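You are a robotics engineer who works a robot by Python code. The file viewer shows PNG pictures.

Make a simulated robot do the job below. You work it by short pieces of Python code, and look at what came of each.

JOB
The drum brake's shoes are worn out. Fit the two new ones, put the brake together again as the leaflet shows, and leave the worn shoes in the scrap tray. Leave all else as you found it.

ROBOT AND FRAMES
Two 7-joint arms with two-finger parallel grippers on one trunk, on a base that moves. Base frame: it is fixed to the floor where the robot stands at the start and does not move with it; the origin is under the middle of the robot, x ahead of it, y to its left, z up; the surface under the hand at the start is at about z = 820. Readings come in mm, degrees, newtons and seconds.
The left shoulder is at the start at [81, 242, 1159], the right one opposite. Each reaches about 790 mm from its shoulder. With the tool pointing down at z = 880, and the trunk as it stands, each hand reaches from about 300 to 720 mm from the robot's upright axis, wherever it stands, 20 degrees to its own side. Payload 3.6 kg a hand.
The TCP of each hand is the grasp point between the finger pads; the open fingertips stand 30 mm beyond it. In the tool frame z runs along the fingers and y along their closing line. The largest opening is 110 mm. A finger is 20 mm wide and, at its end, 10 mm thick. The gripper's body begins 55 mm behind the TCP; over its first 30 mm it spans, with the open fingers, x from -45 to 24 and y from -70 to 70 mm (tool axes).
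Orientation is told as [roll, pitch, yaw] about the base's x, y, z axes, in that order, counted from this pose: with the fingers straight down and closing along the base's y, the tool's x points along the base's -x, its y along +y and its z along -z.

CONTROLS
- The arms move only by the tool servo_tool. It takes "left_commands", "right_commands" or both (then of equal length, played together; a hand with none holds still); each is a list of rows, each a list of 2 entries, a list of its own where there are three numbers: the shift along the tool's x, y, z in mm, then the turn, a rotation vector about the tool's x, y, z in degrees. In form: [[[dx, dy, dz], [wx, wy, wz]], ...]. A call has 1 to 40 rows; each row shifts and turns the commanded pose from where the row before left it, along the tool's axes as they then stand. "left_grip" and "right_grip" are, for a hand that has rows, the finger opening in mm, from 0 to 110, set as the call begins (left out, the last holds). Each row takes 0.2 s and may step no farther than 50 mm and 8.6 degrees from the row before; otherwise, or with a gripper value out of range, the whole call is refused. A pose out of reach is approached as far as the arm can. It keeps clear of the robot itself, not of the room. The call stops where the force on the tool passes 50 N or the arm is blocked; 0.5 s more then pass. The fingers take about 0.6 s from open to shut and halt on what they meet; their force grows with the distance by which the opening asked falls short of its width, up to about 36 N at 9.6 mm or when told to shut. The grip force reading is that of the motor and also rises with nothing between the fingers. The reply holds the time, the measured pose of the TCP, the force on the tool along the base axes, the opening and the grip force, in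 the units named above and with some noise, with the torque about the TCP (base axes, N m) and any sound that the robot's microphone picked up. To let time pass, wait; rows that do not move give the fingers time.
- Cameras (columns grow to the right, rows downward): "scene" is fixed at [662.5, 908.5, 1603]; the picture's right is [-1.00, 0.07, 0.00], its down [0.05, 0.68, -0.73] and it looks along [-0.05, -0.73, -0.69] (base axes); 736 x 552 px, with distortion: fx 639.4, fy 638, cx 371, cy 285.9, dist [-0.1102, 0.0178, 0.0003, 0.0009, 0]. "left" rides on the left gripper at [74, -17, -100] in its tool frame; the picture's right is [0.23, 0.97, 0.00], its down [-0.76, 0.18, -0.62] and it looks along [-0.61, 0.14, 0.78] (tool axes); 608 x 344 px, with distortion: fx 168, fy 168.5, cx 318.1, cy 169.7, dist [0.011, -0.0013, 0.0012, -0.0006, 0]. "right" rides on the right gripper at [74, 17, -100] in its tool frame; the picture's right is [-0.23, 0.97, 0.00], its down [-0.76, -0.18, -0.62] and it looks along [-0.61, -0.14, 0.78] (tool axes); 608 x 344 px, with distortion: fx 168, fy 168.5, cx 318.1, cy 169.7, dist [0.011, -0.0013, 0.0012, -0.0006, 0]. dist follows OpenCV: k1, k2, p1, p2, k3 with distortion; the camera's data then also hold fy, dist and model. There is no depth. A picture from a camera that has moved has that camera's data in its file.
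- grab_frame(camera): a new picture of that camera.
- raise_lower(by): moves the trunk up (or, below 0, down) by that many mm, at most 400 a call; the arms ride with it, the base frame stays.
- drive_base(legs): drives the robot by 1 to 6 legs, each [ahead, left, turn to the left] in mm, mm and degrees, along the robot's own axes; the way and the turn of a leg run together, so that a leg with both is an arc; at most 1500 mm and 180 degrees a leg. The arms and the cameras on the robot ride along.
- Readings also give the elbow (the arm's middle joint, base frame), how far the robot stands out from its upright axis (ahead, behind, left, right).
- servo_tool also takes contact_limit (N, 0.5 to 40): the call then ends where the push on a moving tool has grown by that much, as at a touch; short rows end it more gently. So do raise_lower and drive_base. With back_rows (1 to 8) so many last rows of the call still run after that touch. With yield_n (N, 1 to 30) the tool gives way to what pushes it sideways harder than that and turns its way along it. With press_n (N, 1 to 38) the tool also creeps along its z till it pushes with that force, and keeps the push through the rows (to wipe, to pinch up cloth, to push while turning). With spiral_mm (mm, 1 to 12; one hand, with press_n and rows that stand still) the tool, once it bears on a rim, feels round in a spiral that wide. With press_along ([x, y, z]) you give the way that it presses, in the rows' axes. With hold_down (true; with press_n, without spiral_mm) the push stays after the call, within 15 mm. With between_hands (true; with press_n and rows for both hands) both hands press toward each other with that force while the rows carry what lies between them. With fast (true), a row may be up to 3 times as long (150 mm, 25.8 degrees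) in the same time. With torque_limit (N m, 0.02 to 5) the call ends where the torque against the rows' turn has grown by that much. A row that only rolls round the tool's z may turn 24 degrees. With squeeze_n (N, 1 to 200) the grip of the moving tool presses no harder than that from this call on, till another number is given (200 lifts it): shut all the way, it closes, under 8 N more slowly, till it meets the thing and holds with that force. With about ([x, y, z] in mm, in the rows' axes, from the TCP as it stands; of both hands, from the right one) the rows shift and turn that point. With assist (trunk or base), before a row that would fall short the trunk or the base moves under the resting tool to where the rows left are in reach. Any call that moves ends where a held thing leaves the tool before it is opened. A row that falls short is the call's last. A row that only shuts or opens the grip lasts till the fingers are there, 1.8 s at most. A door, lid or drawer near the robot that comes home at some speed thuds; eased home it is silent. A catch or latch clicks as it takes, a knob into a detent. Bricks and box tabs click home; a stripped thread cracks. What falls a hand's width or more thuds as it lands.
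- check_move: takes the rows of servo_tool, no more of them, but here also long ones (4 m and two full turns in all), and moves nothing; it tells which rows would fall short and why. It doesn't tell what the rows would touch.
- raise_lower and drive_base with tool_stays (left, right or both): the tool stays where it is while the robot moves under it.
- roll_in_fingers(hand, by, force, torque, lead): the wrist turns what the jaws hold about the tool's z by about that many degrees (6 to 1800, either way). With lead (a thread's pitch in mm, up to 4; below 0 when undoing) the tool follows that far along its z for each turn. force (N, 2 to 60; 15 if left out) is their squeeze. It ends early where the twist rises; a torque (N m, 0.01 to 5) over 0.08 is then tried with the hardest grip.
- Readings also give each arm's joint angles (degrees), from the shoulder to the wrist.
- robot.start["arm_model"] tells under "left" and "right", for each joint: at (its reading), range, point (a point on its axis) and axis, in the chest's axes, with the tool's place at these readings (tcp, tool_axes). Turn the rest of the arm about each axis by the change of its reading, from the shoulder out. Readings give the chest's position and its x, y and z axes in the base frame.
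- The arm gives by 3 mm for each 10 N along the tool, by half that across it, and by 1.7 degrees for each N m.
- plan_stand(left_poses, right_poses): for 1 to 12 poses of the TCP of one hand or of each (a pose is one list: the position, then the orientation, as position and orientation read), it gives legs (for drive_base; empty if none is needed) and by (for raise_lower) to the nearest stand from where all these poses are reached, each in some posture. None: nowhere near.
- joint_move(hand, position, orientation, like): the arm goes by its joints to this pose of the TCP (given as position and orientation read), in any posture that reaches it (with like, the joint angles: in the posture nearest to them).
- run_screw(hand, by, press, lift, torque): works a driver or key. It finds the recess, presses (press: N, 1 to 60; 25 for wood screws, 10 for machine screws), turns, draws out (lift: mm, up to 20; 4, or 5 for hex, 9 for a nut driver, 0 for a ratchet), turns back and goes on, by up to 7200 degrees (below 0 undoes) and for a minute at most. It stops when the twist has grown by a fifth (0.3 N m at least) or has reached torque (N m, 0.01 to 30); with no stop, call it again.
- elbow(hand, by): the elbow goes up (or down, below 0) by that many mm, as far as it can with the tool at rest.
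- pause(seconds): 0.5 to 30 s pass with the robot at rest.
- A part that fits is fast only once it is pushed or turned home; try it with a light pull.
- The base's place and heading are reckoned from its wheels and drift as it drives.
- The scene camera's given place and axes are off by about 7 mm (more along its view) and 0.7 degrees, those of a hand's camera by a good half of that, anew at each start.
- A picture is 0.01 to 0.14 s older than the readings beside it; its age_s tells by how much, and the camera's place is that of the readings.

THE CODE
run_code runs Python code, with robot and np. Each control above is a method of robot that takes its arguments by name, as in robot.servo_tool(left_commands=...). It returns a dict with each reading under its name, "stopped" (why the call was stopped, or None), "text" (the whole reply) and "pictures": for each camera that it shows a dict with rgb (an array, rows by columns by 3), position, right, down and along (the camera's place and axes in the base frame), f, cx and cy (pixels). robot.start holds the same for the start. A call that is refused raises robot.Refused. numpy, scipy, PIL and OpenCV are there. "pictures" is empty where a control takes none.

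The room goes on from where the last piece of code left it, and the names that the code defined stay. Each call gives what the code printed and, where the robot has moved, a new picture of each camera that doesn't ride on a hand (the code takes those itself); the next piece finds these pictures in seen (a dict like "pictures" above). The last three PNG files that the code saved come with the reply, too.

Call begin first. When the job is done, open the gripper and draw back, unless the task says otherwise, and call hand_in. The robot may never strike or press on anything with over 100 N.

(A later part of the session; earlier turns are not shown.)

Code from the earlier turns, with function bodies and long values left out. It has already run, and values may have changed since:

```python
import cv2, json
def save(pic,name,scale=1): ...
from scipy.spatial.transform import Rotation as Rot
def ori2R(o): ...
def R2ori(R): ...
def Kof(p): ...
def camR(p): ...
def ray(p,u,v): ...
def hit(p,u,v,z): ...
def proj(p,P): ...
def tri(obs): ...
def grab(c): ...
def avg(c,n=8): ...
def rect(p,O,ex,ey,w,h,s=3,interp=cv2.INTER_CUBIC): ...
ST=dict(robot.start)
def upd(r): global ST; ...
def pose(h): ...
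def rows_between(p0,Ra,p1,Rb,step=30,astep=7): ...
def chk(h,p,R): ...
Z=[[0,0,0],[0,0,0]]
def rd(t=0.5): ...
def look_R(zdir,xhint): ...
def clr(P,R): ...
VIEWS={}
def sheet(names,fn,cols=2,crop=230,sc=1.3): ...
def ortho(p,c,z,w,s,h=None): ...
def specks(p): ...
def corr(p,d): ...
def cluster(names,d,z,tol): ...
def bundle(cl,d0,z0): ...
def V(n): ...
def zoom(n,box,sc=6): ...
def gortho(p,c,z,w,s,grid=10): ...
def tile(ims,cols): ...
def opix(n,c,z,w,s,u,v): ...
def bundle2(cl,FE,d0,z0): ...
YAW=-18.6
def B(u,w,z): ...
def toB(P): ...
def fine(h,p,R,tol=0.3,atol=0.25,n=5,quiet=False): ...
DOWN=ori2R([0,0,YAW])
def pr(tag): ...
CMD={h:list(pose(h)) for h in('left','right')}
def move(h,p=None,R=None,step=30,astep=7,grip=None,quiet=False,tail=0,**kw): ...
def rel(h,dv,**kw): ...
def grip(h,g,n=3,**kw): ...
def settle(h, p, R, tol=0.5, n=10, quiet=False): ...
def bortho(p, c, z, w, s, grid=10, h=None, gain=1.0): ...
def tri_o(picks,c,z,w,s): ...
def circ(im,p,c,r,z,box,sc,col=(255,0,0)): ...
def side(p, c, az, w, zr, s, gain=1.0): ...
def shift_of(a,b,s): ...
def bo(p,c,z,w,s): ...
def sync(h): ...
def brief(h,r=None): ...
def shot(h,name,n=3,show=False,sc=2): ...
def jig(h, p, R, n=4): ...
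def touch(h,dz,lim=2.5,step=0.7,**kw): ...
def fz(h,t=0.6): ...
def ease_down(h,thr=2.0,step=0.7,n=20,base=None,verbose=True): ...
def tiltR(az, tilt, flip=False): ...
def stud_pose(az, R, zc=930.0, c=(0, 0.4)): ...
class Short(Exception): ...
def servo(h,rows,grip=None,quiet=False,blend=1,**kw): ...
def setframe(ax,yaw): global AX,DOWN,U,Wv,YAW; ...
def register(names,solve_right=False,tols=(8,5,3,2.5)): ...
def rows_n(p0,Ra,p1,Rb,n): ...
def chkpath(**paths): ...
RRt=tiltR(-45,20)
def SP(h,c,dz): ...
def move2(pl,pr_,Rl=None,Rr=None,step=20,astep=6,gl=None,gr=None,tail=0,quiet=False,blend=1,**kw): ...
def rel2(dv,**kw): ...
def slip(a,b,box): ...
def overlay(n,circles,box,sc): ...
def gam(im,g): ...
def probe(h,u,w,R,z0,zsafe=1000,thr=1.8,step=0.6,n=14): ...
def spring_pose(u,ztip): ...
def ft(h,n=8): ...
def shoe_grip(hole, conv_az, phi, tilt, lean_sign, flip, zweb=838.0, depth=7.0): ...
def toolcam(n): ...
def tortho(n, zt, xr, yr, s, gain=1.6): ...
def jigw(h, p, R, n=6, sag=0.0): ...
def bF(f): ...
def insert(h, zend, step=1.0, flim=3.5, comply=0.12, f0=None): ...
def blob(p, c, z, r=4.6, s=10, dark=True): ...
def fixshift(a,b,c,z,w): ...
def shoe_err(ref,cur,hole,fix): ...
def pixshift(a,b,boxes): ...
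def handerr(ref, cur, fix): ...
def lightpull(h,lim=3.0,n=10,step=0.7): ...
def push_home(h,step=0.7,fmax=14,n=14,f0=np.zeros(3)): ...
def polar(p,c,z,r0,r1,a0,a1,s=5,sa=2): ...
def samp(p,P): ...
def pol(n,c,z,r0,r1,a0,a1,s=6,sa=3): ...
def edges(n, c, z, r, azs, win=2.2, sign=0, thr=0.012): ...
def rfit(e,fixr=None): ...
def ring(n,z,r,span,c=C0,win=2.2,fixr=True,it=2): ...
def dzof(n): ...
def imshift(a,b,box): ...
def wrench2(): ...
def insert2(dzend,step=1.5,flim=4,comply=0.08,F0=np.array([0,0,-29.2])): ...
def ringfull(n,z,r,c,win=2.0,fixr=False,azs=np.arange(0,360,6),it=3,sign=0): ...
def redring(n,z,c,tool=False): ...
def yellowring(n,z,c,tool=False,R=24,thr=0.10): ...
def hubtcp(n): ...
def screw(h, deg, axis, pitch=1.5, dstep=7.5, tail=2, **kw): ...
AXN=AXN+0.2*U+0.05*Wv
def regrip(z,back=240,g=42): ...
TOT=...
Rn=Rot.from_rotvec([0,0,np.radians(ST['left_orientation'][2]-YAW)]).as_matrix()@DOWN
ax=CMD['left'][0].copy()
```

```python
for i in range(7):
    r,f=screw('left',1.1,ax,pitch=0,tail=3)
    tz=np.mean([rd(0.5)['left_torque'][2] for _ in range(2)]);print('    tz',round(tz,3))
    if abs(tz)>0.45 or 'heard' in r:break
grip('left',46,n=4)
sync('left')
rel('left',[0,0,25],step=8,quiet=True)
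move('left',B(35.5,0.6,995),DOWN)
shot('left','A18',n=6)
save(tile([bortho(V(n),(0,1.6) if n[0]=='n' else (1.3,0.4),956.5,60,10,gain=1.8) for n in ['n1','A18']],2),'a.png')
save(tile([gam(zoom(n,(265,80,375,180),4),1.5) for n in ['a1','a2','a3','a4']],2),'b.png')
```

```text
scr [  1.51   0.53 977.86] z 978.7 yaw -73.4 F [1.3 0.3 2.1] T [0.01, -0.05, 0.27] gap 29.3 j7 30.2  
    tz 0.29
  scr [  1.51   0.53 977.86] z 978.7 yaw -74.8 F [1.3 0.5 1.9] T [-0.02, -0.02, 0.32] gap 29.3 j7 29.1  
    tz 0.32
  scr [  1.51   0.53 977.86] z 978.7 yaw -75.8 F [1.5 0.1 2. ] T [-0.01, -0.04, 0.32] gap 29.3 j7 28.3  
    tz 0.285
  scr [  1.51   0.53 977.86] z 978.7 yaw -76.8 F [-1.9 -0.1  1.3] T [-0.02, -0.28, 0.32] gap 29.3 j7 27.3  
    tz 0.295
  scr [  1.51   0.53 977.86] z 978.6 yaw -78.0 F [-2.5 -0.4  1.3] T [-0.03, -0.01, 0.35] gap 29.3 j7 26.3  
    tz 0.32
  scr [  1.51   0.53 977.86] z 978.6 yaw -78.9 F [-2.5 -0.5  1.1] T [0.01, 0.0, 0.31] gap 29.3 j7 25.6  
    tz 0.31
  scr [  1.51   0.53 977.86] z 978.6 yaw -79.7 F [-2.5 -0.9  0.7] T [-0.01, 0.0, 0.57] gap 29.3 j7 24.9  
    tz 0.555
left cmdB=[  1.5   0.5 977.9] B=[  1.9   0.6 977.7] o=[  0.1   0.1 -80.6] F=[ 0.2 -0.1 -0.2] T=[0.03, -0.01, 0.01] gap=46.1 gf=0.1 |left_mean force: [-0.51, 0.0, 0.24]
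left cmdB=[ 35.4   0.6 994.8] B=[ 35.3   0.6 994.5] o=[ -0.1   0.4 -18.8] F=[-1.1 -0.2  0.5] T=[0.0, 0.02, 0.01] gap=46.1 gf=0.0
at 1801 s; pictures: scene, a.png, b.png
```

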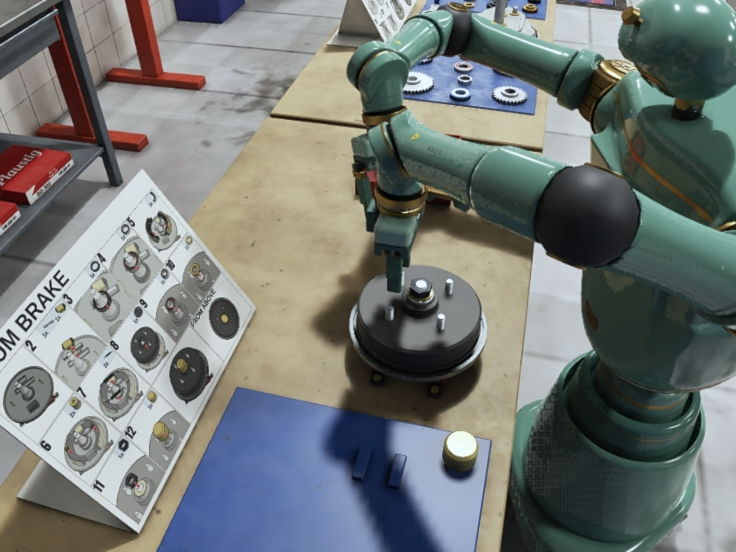

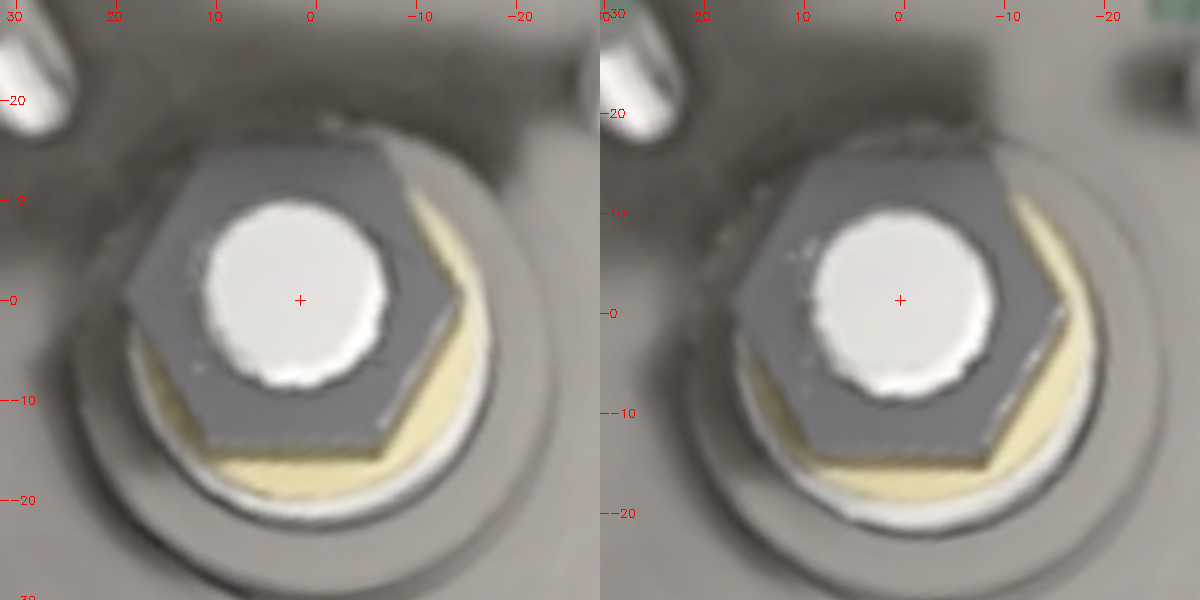

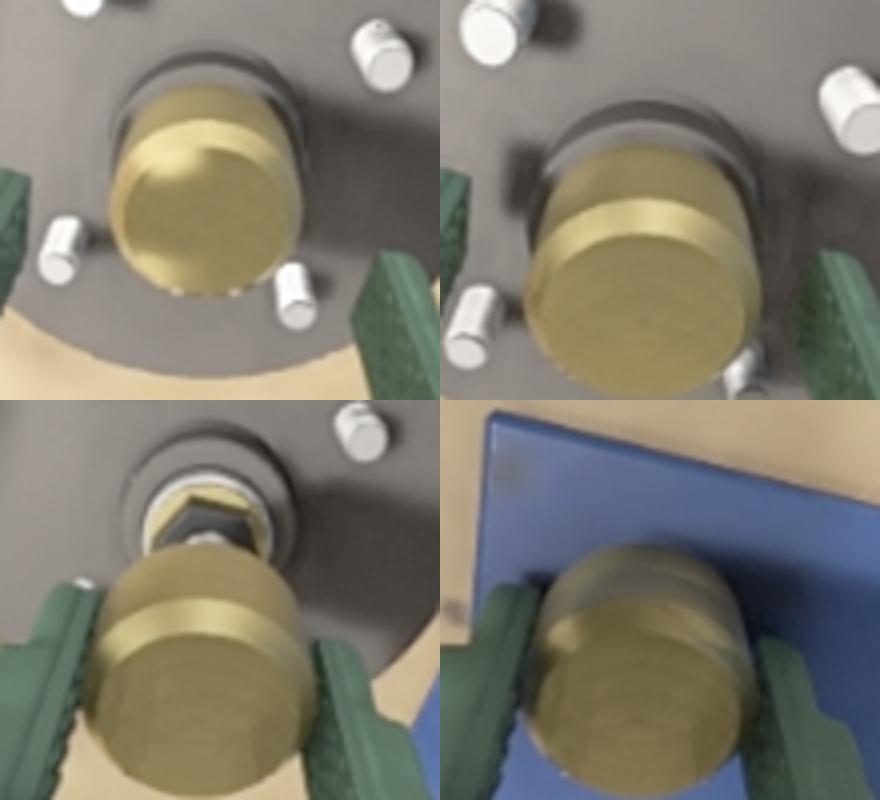

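```python
move('left',B(35,0.6,1020),DOWN,quiet=True)
move('left',B(-98.5,191,1010),DOWN,quiet=True,grip=68)
move('left',B(-98.5,191,920),DOWN,quiet=True)
jig('left',B(-98.5,191,901),DOWN,n=4)
shot('left','A19',n=5)
for n,z in [('a1',965.8),('a2',965.8),('a4',858.3),('A19',857.9)]:
    t=toB(VIEWS[n]['tcp']);a=ringfull(n,z,20.3,t[:2],win=2.0);print(n,t.round(1),'cap-tcp',(a[0]-t[:2]).round(2),a[1:])
save(tile([bortho(V('a1'),toB(VIEWS['a1']['tcp'])[:2],965.8,70,9,gain=1.3),bortho(V('A19'),toB(VIEWS['A19']['tcp'])[:2],857.9,70,9,gain=1.3)],2),'a.png')
```

```text
left cmdB=[-98.5 190.9 901.1] B=[-98.4 190.4 901.6] o=[ -0.1  -0.3 -18.6] F=[-0.4  0.1  1.1] T=[0.0, -0.01, 0.0] gap=68.0 gf=0.0
a1 [  -0.1    1.1 1009.3] cap-tcp [1.04 0.61] (19.94, 0.26, 53)
a2 [ -0.4   1.5 969.5] cap-tcp [1.2  0.87] (19.92, 0.1, 58)
a4 [-99.7 192.6 862.1] cap-tcp [ 0.9  -0.26] (19.77, 0.21, 55)
A19 [-98.6 190.7 901.2] cap-tcp [0.41 1.43] (20.54, 0.32, 42)
at 1807 s; pictures: scene, a.png
```

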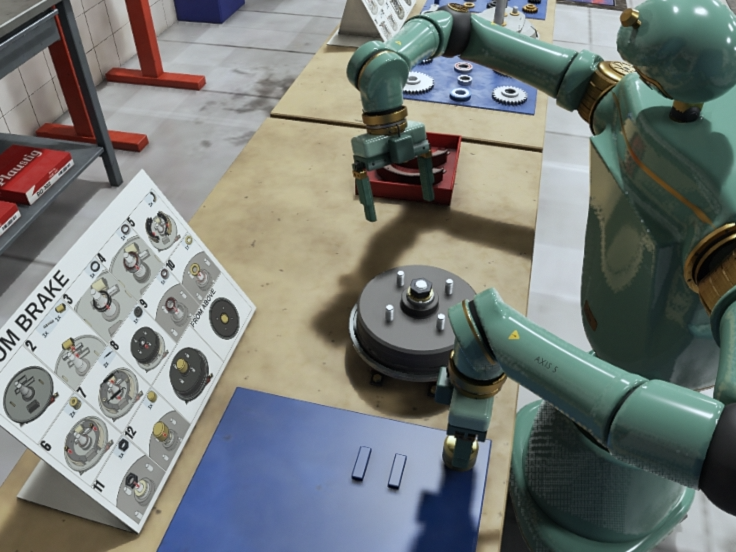

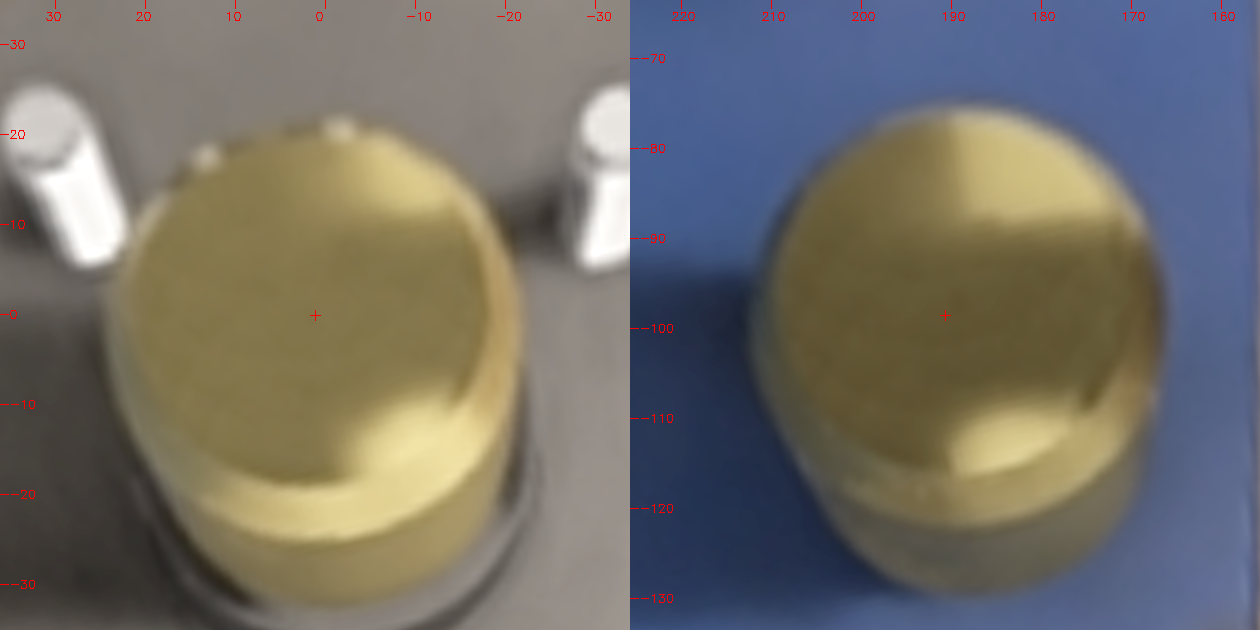

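```python
move('left',B(-97.1,190.1,880),DOWN,quiet=True,step=8,blend=0)
move('left',B(-97.1,190.1,861.4),DOWN,step=4,blend=0,tail=2)
shot('left','A20',n=4)
grip('left',0,n=5)
rel('left',[0,0,4],step=2,blend=0,quiet=True)
rel('left',[0,0,40],step=8,blend=0,tail=2)
shot('left','A21',n=6)
save(tile([tortho(n,3.3,(-35,35),(-35,35),7,gain=1.3) for n in ['a2','A20','a3','A21']],2),'a.png')
```

```text
left cmdB=[-97.1 190.1 861.4] B=[-97.1 190.5 862.7] o=[ -0.2   0.4 -18.6] F=[-0.2  0.2  0.7] T=[-0.04, 0.01, 0.05] gap=68.0 gf=0.1 |left_mean force: [-0.14, 0.15, 0.13]
left cmdB=[-97.1 190.1 861.4] B=[-97.  190.6 862.5] o=[ -0.2   0.3 -18.5] F=[-0.4  0.3  0.8] T=[0.0, 0.01, -0.03] gap=46.9 gf=35.9 |left_mean force: [-0.32, -0.07, 1.07]
left cmdB=[-97.1 190.1 905.4] B=[-96.7 190.6 904.6] o=[ -0.2   0.4 -18.5] F=[ 0.3  0.9 -0.7] T=[0.0, -0.03, 0.01] gap=46.9 gf=35.6 |left_mean force: [-0.09, -0.53, -0.09]
at 1814 s; pictures: scene, a.png
```

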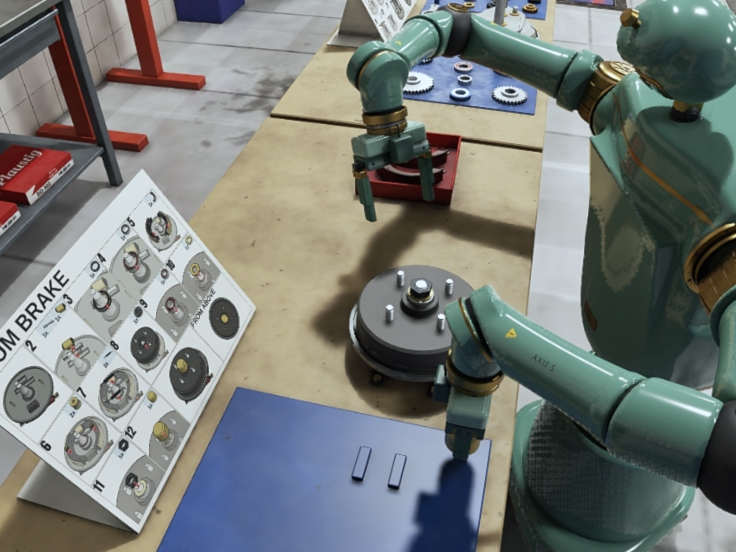

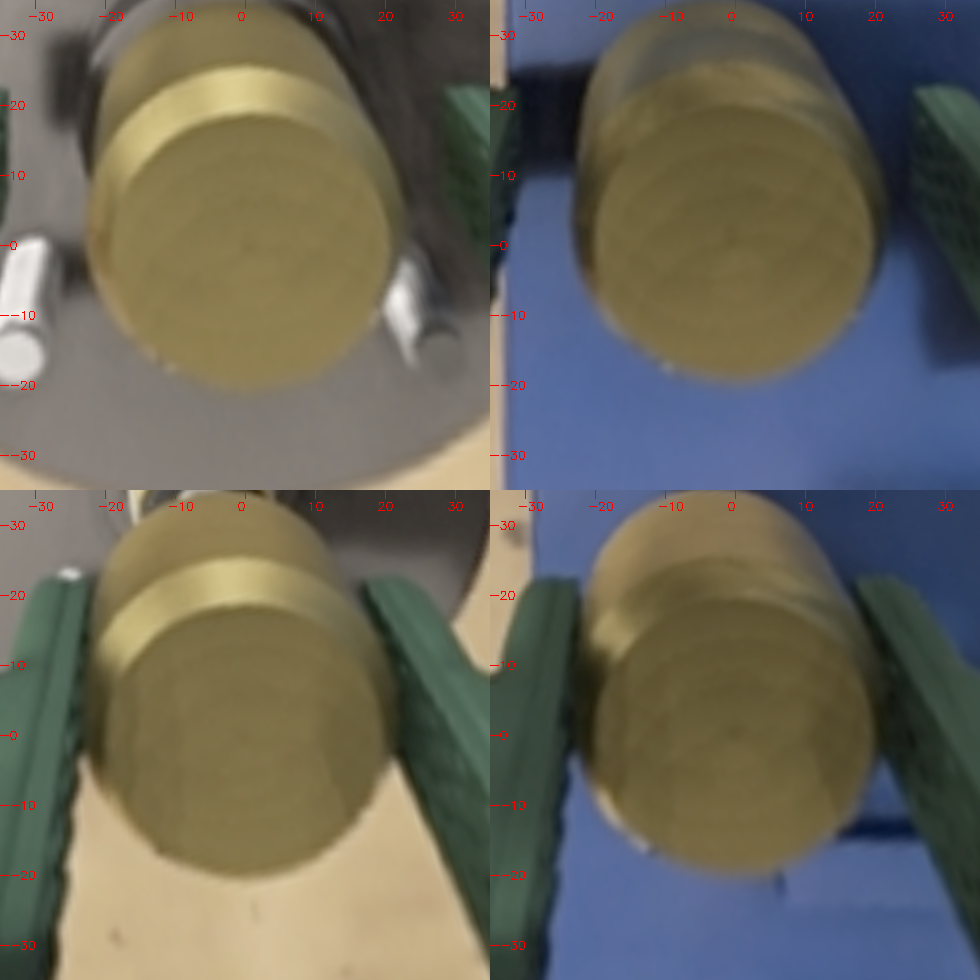

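```python
move('left',B(-97.1,190.1,1030),DOWN,quiet=True)
move('left',B(1.3,0.5,1030),DOWN,quiet=True)
jig('left',B(1.3,0.5,1012),DOWN,n=6)
shot('left','A22',n=6);print(hubtcp('A22'),hubtcp('a3'),hubtcp('a2'))
save(tile([gam(zoom(n,(265,80,375,180),5),1.5) for n in ['a3','A22']],2),'a.png')
```

```text
left cmdB=[   1.5    0.5 1012.1] B=[   3.     0.6 1013.4] o=[ -0.1   0.  -18.5] F=[ 0.  -0.7 -0.3] T=[-0.01, -0.01, 0.02] gap=46.9 gf=35.9
(array([-1.62, -0.48]), (0.09, 29), array([   1.9,    0.4, 1012.6])) (array([0.16, 0.93]), (0.09, 29), array([  -0.2,    0.9, 1040.3])) (array([-0.04,  0.47]), (0.12, 25), array([ -0.4,   1.5, 969.5]))
at 1822 s; pictures: scene, a.png
```

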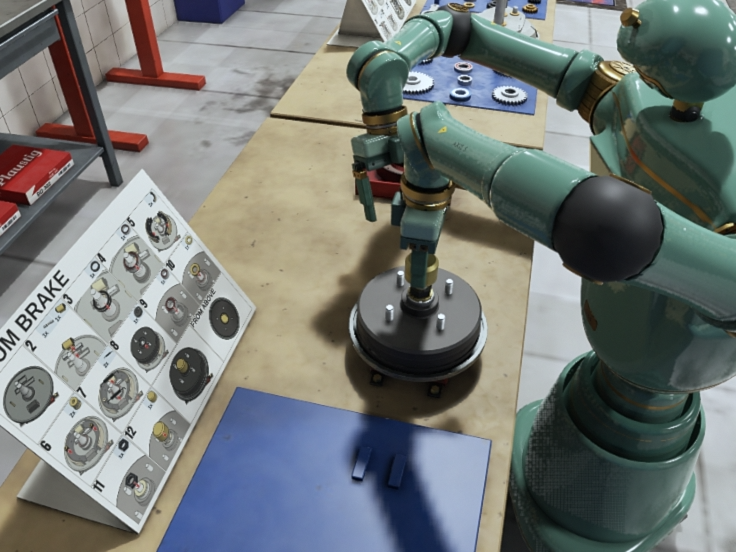

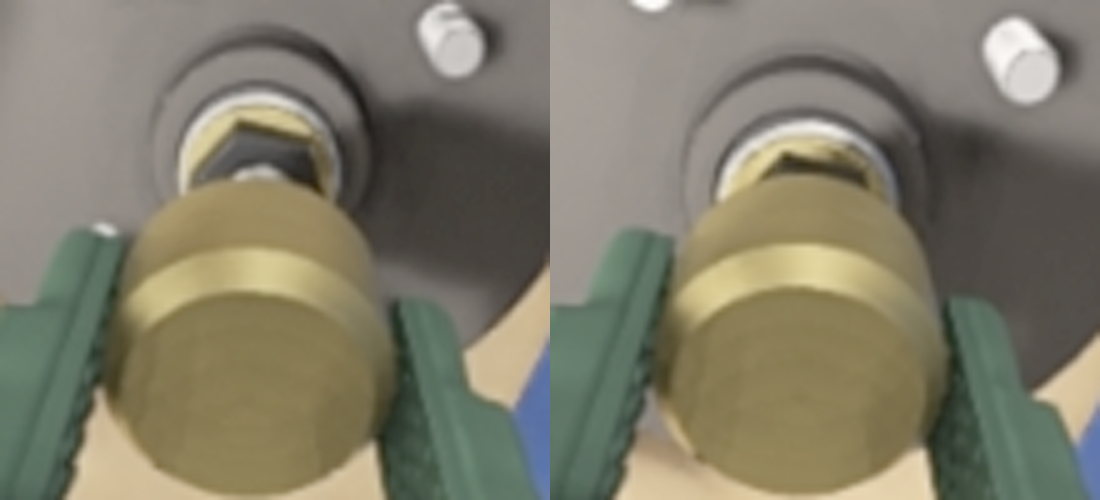

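```python
move('left',B(0.85,0.3,988),DOWN,quiet=True,step=4,blend=0,contact_limit=4,tail=1)
shot('left','A23',n=4);print(hubtcp('A23'))
f0=fz('left',1.0)
ok=insert('left',970,step=1.2,flim=3,comply=0.12,f0=f0);print(ok)
shot('left','A24',n=4)
save(tile([gam(zoom(n,(265,80,375,180),4),1.5) for n in ['a2','A23','A24']],3),'a.png')
```

```text
(array([-0.11, -0.89]), (0.09, 29), array([  0.6,   0.6, 988. ]))
   [  0.9   0.3 986.8] 987.1 [-0.4 -0.5 -0.2] [ 3.5  2.2 -1. ] 
   [  0.9   0.3 985.6] 985.4 [-0.4 -0.2 -0.3] [ 1.9  0.6 -1. ] 
   [  0.9   0.3 984.4] 986.9 [ 0.2 -0.3  0.3] [ 2.5 -1.3  1. ] 
   [  0.9   0.3 983.2] 983.4 [ 0.2 -0.  -0.3] [-2.2  0.3  5. ] 
   [  0.9   0.3 982. ] 983.5 [-0.4  0.2 -0.6] [ 0.3 -0.9  2. ] 
   [  0.9   0.3 980.8] 979.4 [-0.4  0.  -0.3] [ 1.3 -3.8  2. ] 
   [  0.9   0.3 979.6] 979.2 [-0.6 -0.1 -0.5] [0.6 1.3 0. ] 
   [  0.9   0.3 978.4] 978.9 [-0.2  0.1 -0.6] [ 0.6 -1.9  4. ] 
   [  0.9   0.3 977.2] 978.0 [ 0.  -0.3 -0.4] [0.3 2.2 3. ] 
   [  0.9   0.3 976. ] 976.6 [ 0.2 -0.3 -0.5] [-1.3  3.8 -3. ] 
   [  0.9   0.3 974.8] 976.9 [-0.4  0.2 -0.2] [ 0.  -3.2 -2. ] 
   [  0.9   0.3 973.6] 974.2 [-0.3 -0.3 -0.7] [ 1.9 -2.5  2. ] 
   [  0.9   0.3 972.4] 972.3 [ 0.1  0.  -0.5] [ 3.5  2.2 -1. ] 
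   [  0.9   0.3 971.2] 971.1 [-0.4 -0.2 -0.1] [ 1.3 -3.8 -4. ] 
   [  0.9   0.3 970. ] 969.7 [-0.1 -0.3 -0.3] [ 0.  -3.2  4. ] 
True
at 1836 s; pictures: scene, a.png
```

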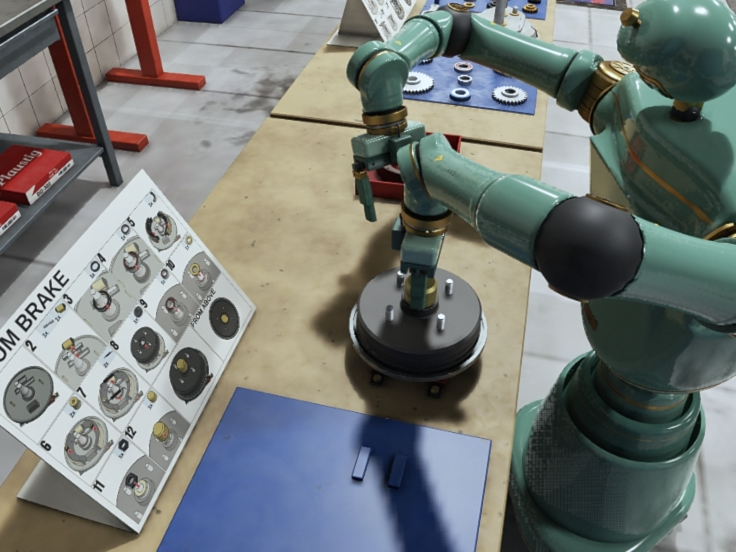

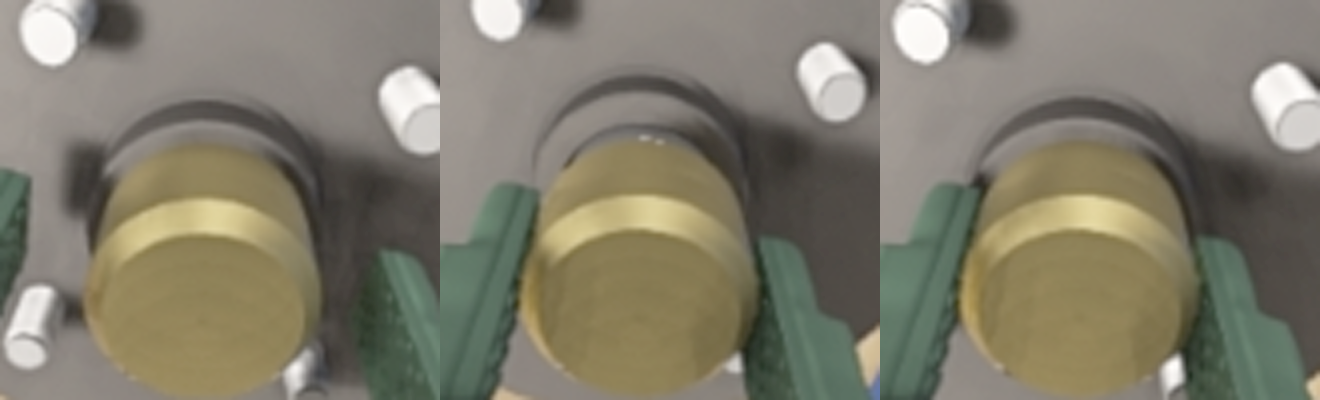

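```python
ok=push_home('left',step=0.6,fmax=18,n=14,f0=f0);print(ok)
```

```text
push [  0.9   0.3 969.4] 969.8 [-0.2  0.  -0. ] [1.6 1.6 1. ] 
  push [  0.9   0.3 968.8] 968.3 [-0.1 -0.6  0.8] [-2.2 -2.9 -3. ] 
  push [  0.9   0.3 968.2] 968.3 [0.7 0.2 2.1] [ 0.3  2.2 -5. ] 
  push [  0.9   0.3 967.6] 968.3 [1.5 0.5 4.2] [-5.4  3.5  0. ] 
  push [  0.9   0.3 967. ] 968.2 [1.5 0.6 6.6] [-5.1  8.8 -1. ] 
  push [  0.9   0.3 966.4] 968.2 [1.2 0.7 7.2] [-1.9  5.7  1. ] 
  push [  0.9   0.3 965.8] 968.2 [-1.   0.5  9.2] [-1.  18.7 -1. ] 
  push [  0.9   0.3 965.2] 968.2 [-0.9  1.2  8.2] [-5.4 19.3  5. ] 
  push [  0.9   0.3 964.6] 968.2 [ 0.4  1.4 11.4] [ 1.2 18.3 -1. ] snap
True
at 1843 s; pictures: scene
```

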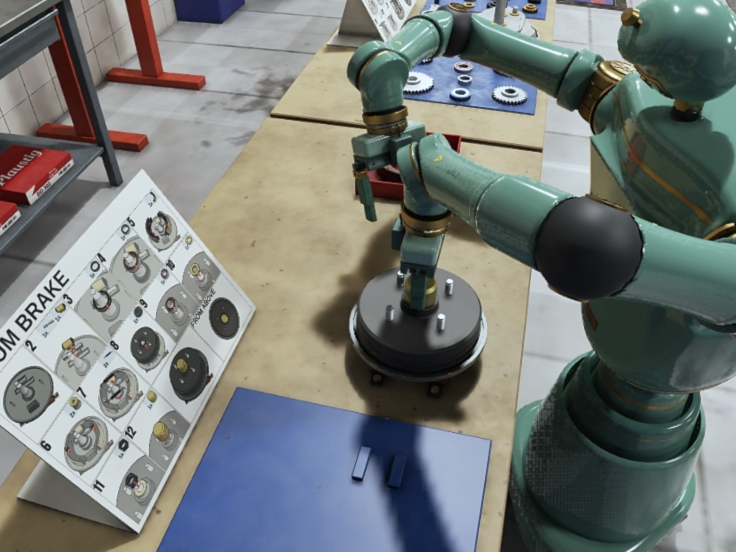

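```python
lightpull('left',lim=2.0,n=12,step=0.6)
rel('left',[0,0,-0.7],quiet=True,blend=0)
grip('left',76,n=4)
sync('left')
move('left',B(1.2,0.0,1009.3),DOWN,step=10)
shot('left','A25',n=6);print(hubtcp('A25'),hubtcp('a1'))
save(tile([gam(zoom(n,(220,0,420,190),3),1.3) for n in ['a1','A25']],2),'a.png')
save(tile([gam(zoom(n,(280,80,355,165),8),1.3) for n in ['a1','A25']],2),'b.png')
```

```text
pull 965.2 968.4 [-0.29, 0.1, 9.78] 
  pull 965.8 968.4 [-0.33, -0.38, 9.11] 
  pull 966.4 968.4 [0.93, -0.33, 6.61] 
  pull 967.0 968.4 [1.63, 0.45, 6.1] 
  pull 967.6 968.4 [1.76, -1.68, 3.73] 
  pull 968.2 968.4 [2.28, -1.66, 4.17] 
  pull 968.8 968.4 [-0.62, -0.07, 1.65] 
  pull 969.4 968.4 [-0.62, 0.33, 1.84] 
  pull 970.0 968.4 [1.29, 0.02, -1.2] 
  pull 970.6 968.4 [-1.04, 0.13, -4.32] 
left cmdB=[  0.9   0.3 969.9] B=[  0.5   0.  970.4] o=[ -0.1   0.  -18.5] F=[-0.5  0.   0.1] T=[0.01, 0.0, 0.01] gap=76.0 gf=0.0 |left_mean force: [-0.02, -0.13, -0.06]
left cmdB=[   1.4    0.3 1009.2] B=[   1.5    0.6 1009. ] o=[ -0.2   0.  -18.5] F=[-0.3  0.4  0.8] T=[0.03, 0.01, -0.02] gap=76.0 gf=0.0
(array([-1.32, -0.19]), (0.12, 26), array([   1.5,    0.1, 1009.4])) (array([-0.34,  0.65]), (0.1, 25), array([  -0.1,    1.1, 1009.3]))
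at 1853 s; pictures: scene, a.png, b.png
```

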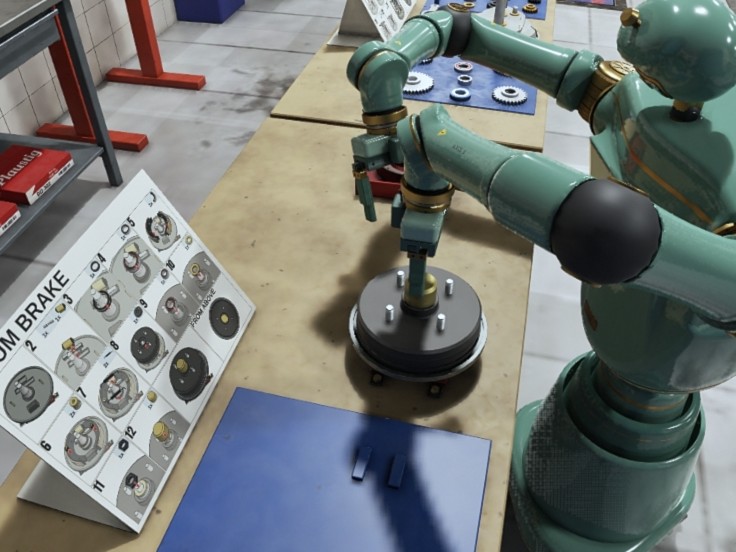

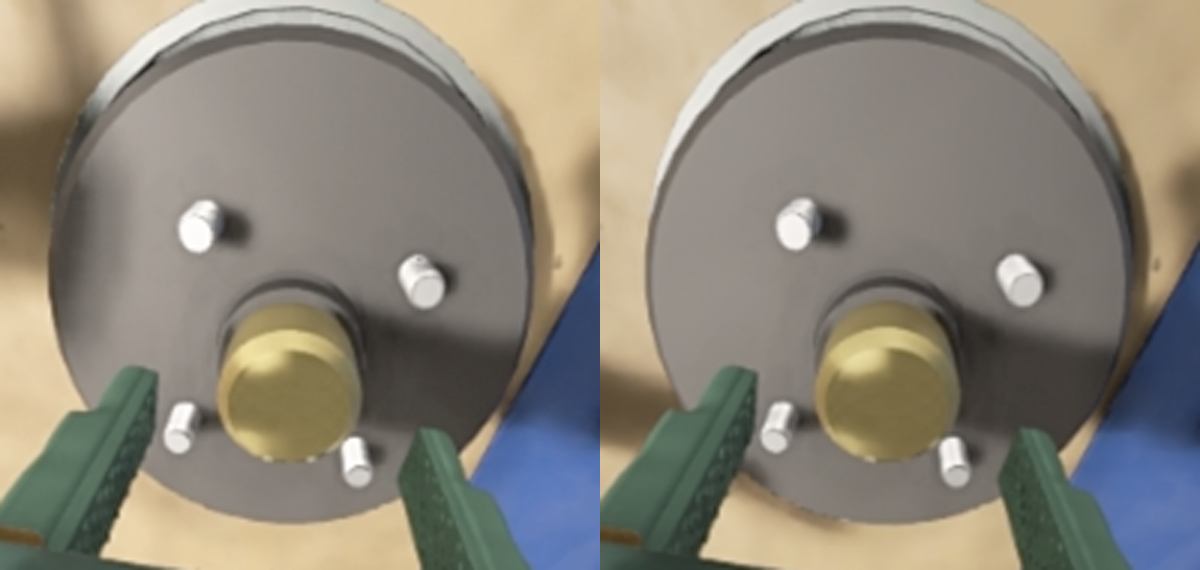

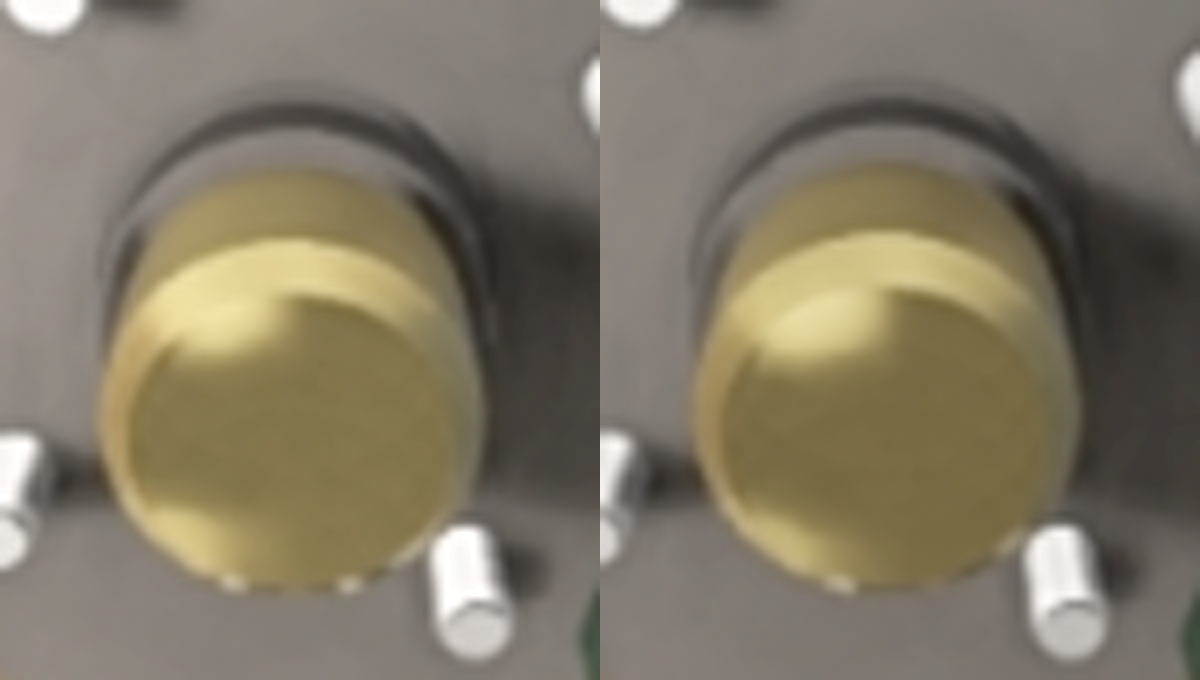

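```python
move('left',B(-60,140,1060),DOWN,grip=100)
move('right',B(60,-300,1040),RRt,quiet=True)
shot('right','A26',n=4,show=True)
s0=robot.start['pictures']['scene']['rgb'];s1=avg('scene',4)['rgb']
save(np.hstack([s0,s1]),'a.png')
```

```text
left cmdB=[ -59.7  140.2 1060.4] B=[ -59.1  140.6 1061.2] o=[ -0.2   0.  -18.7] F=[ 0.  -0.3 -0.7] T=[-0.03, 0.01, -0.03] gap=99.9 gf=0.0
at 1857 s; pictures: scene, A26.png, a.png
```

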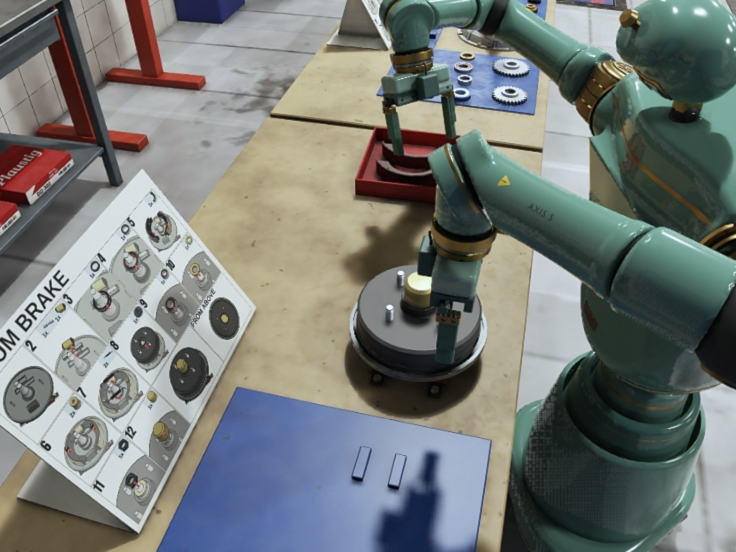

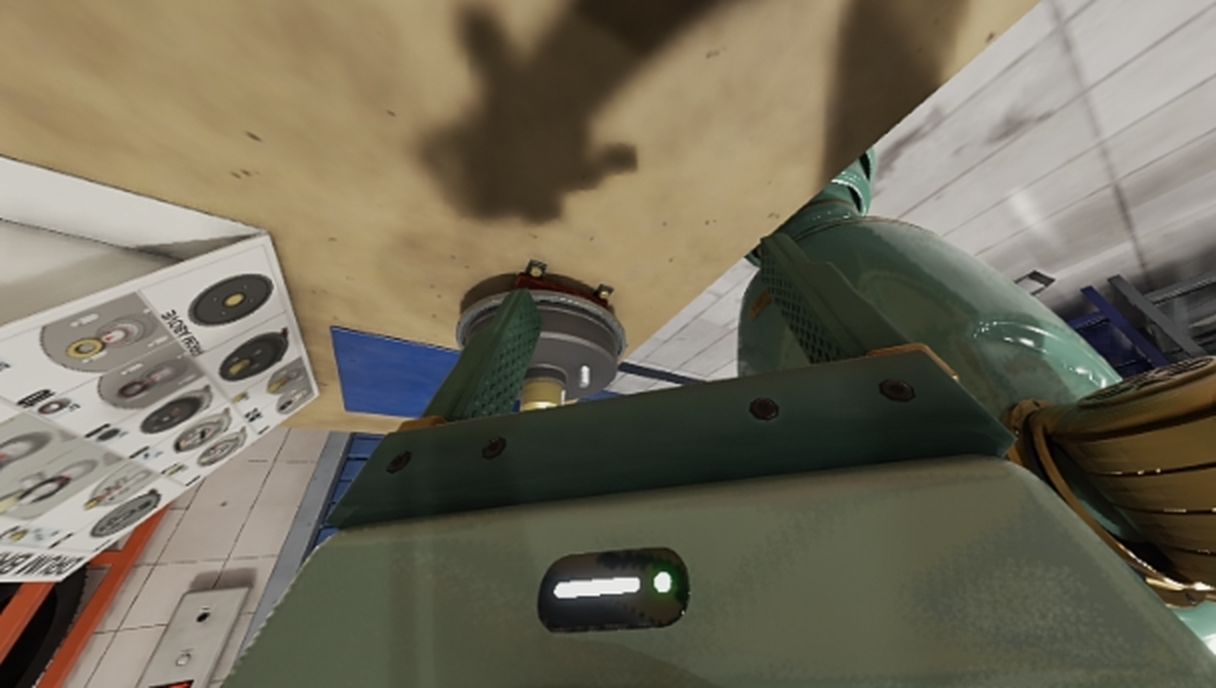

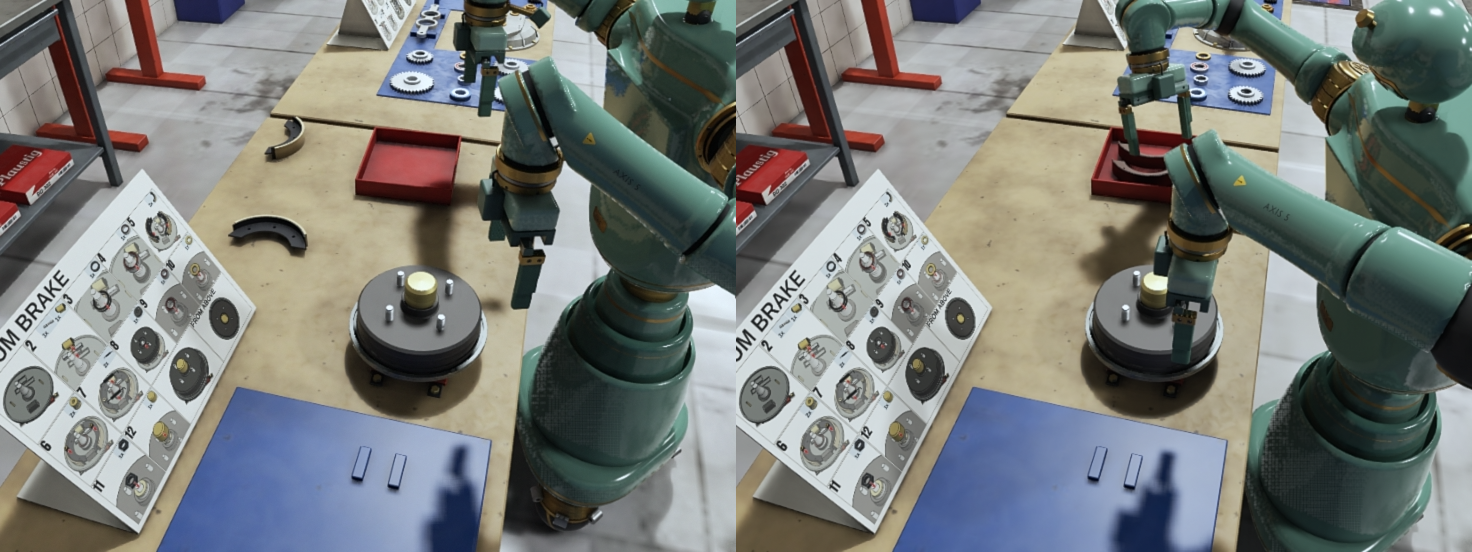

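```python
chk('left',B(-100,330,1080),DOWN);chk('right',B(60,-330,1140),RRt)
move('left',B(-100,330,1080),DOWN)
move('right',B(60,-330,1140),RRt)
rd(2.0)
p=avg('scene',6)
save(np.hstack([cv2.resize(s0[100:420,320:540],None,fx=3,fy=3,interpolation=cv2.INTER_CUBIC),cv2.resize(p['rgb'][100:420,320:540],None,fx=3,fy=3,interpolation=cv2.INTER_CUBIC)]),'a.png')
```

```text
every row is in reach
every row is in reach
left cmdB=[ -99.8  330.2 1080. ] B=[ -99.5  330.7 1080. ] o=[  0.1   0.1 -18.6] F=[ 0.7 -0.6  0.3] T=[0.0, 0.03, -0.03] gap=99.9 gf=0.0
right cmdB=[  60.  -329.6 1140.1] B=[  60.  -328.7 1140.5] o=[ -0.1 -20.1 116.4] F=[0.1 0.3 0. ] T=[0.03, -0.03, 0.02] gap=99.9 gf=0.0
at 1862 s; pictures: scene, a.png
```

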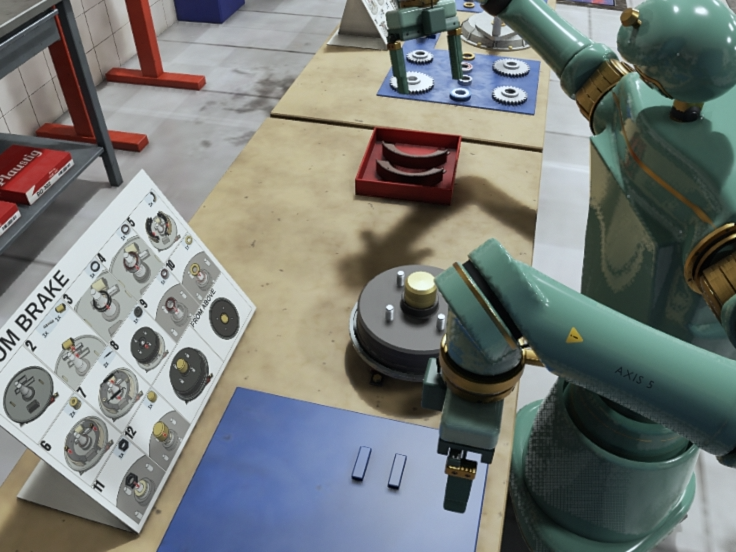

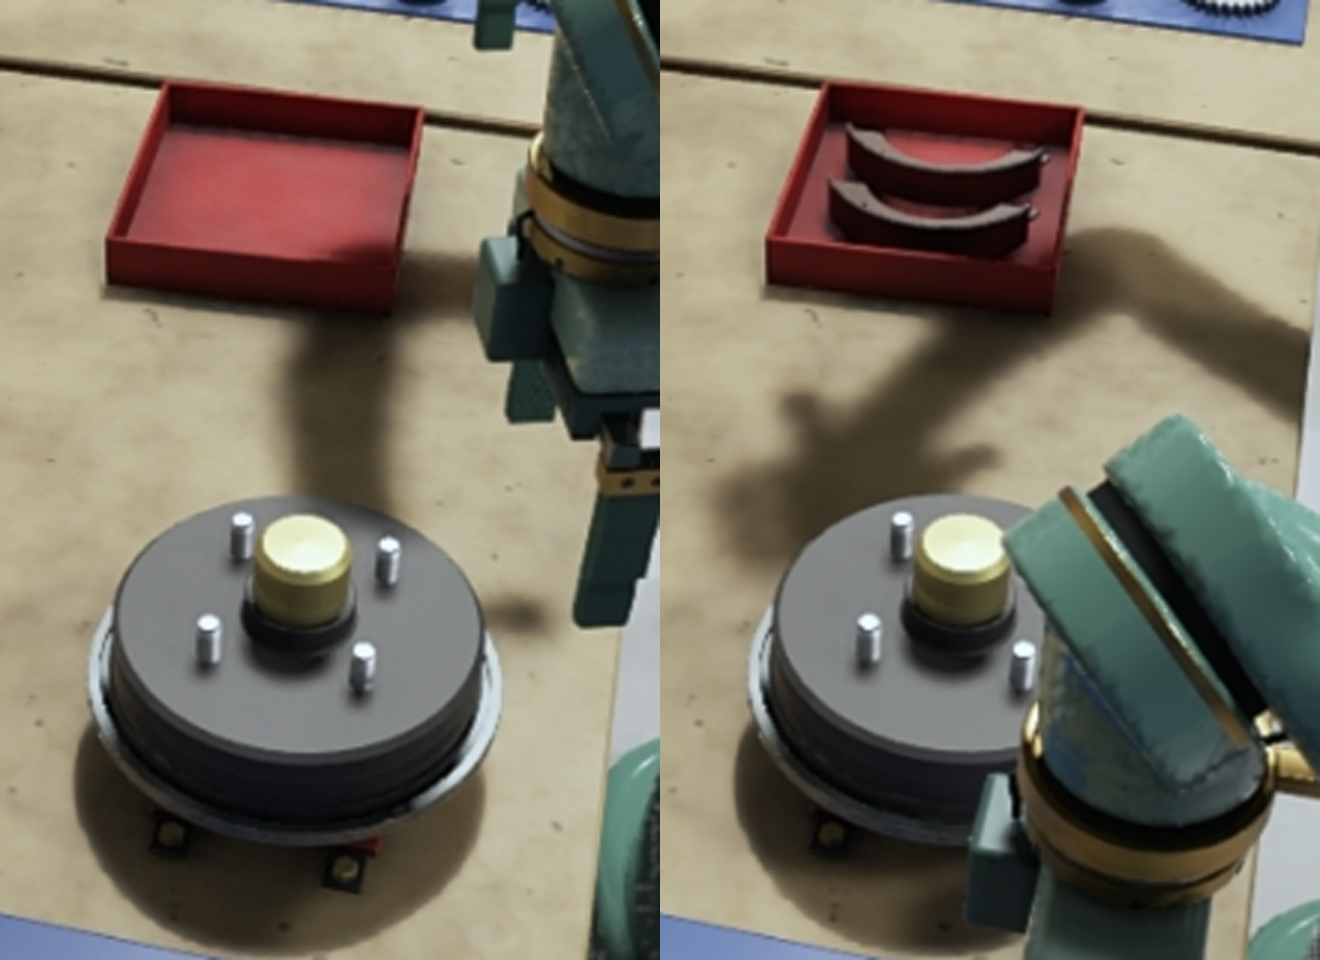

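Request:
hand_in()

```text
Handed in.
```

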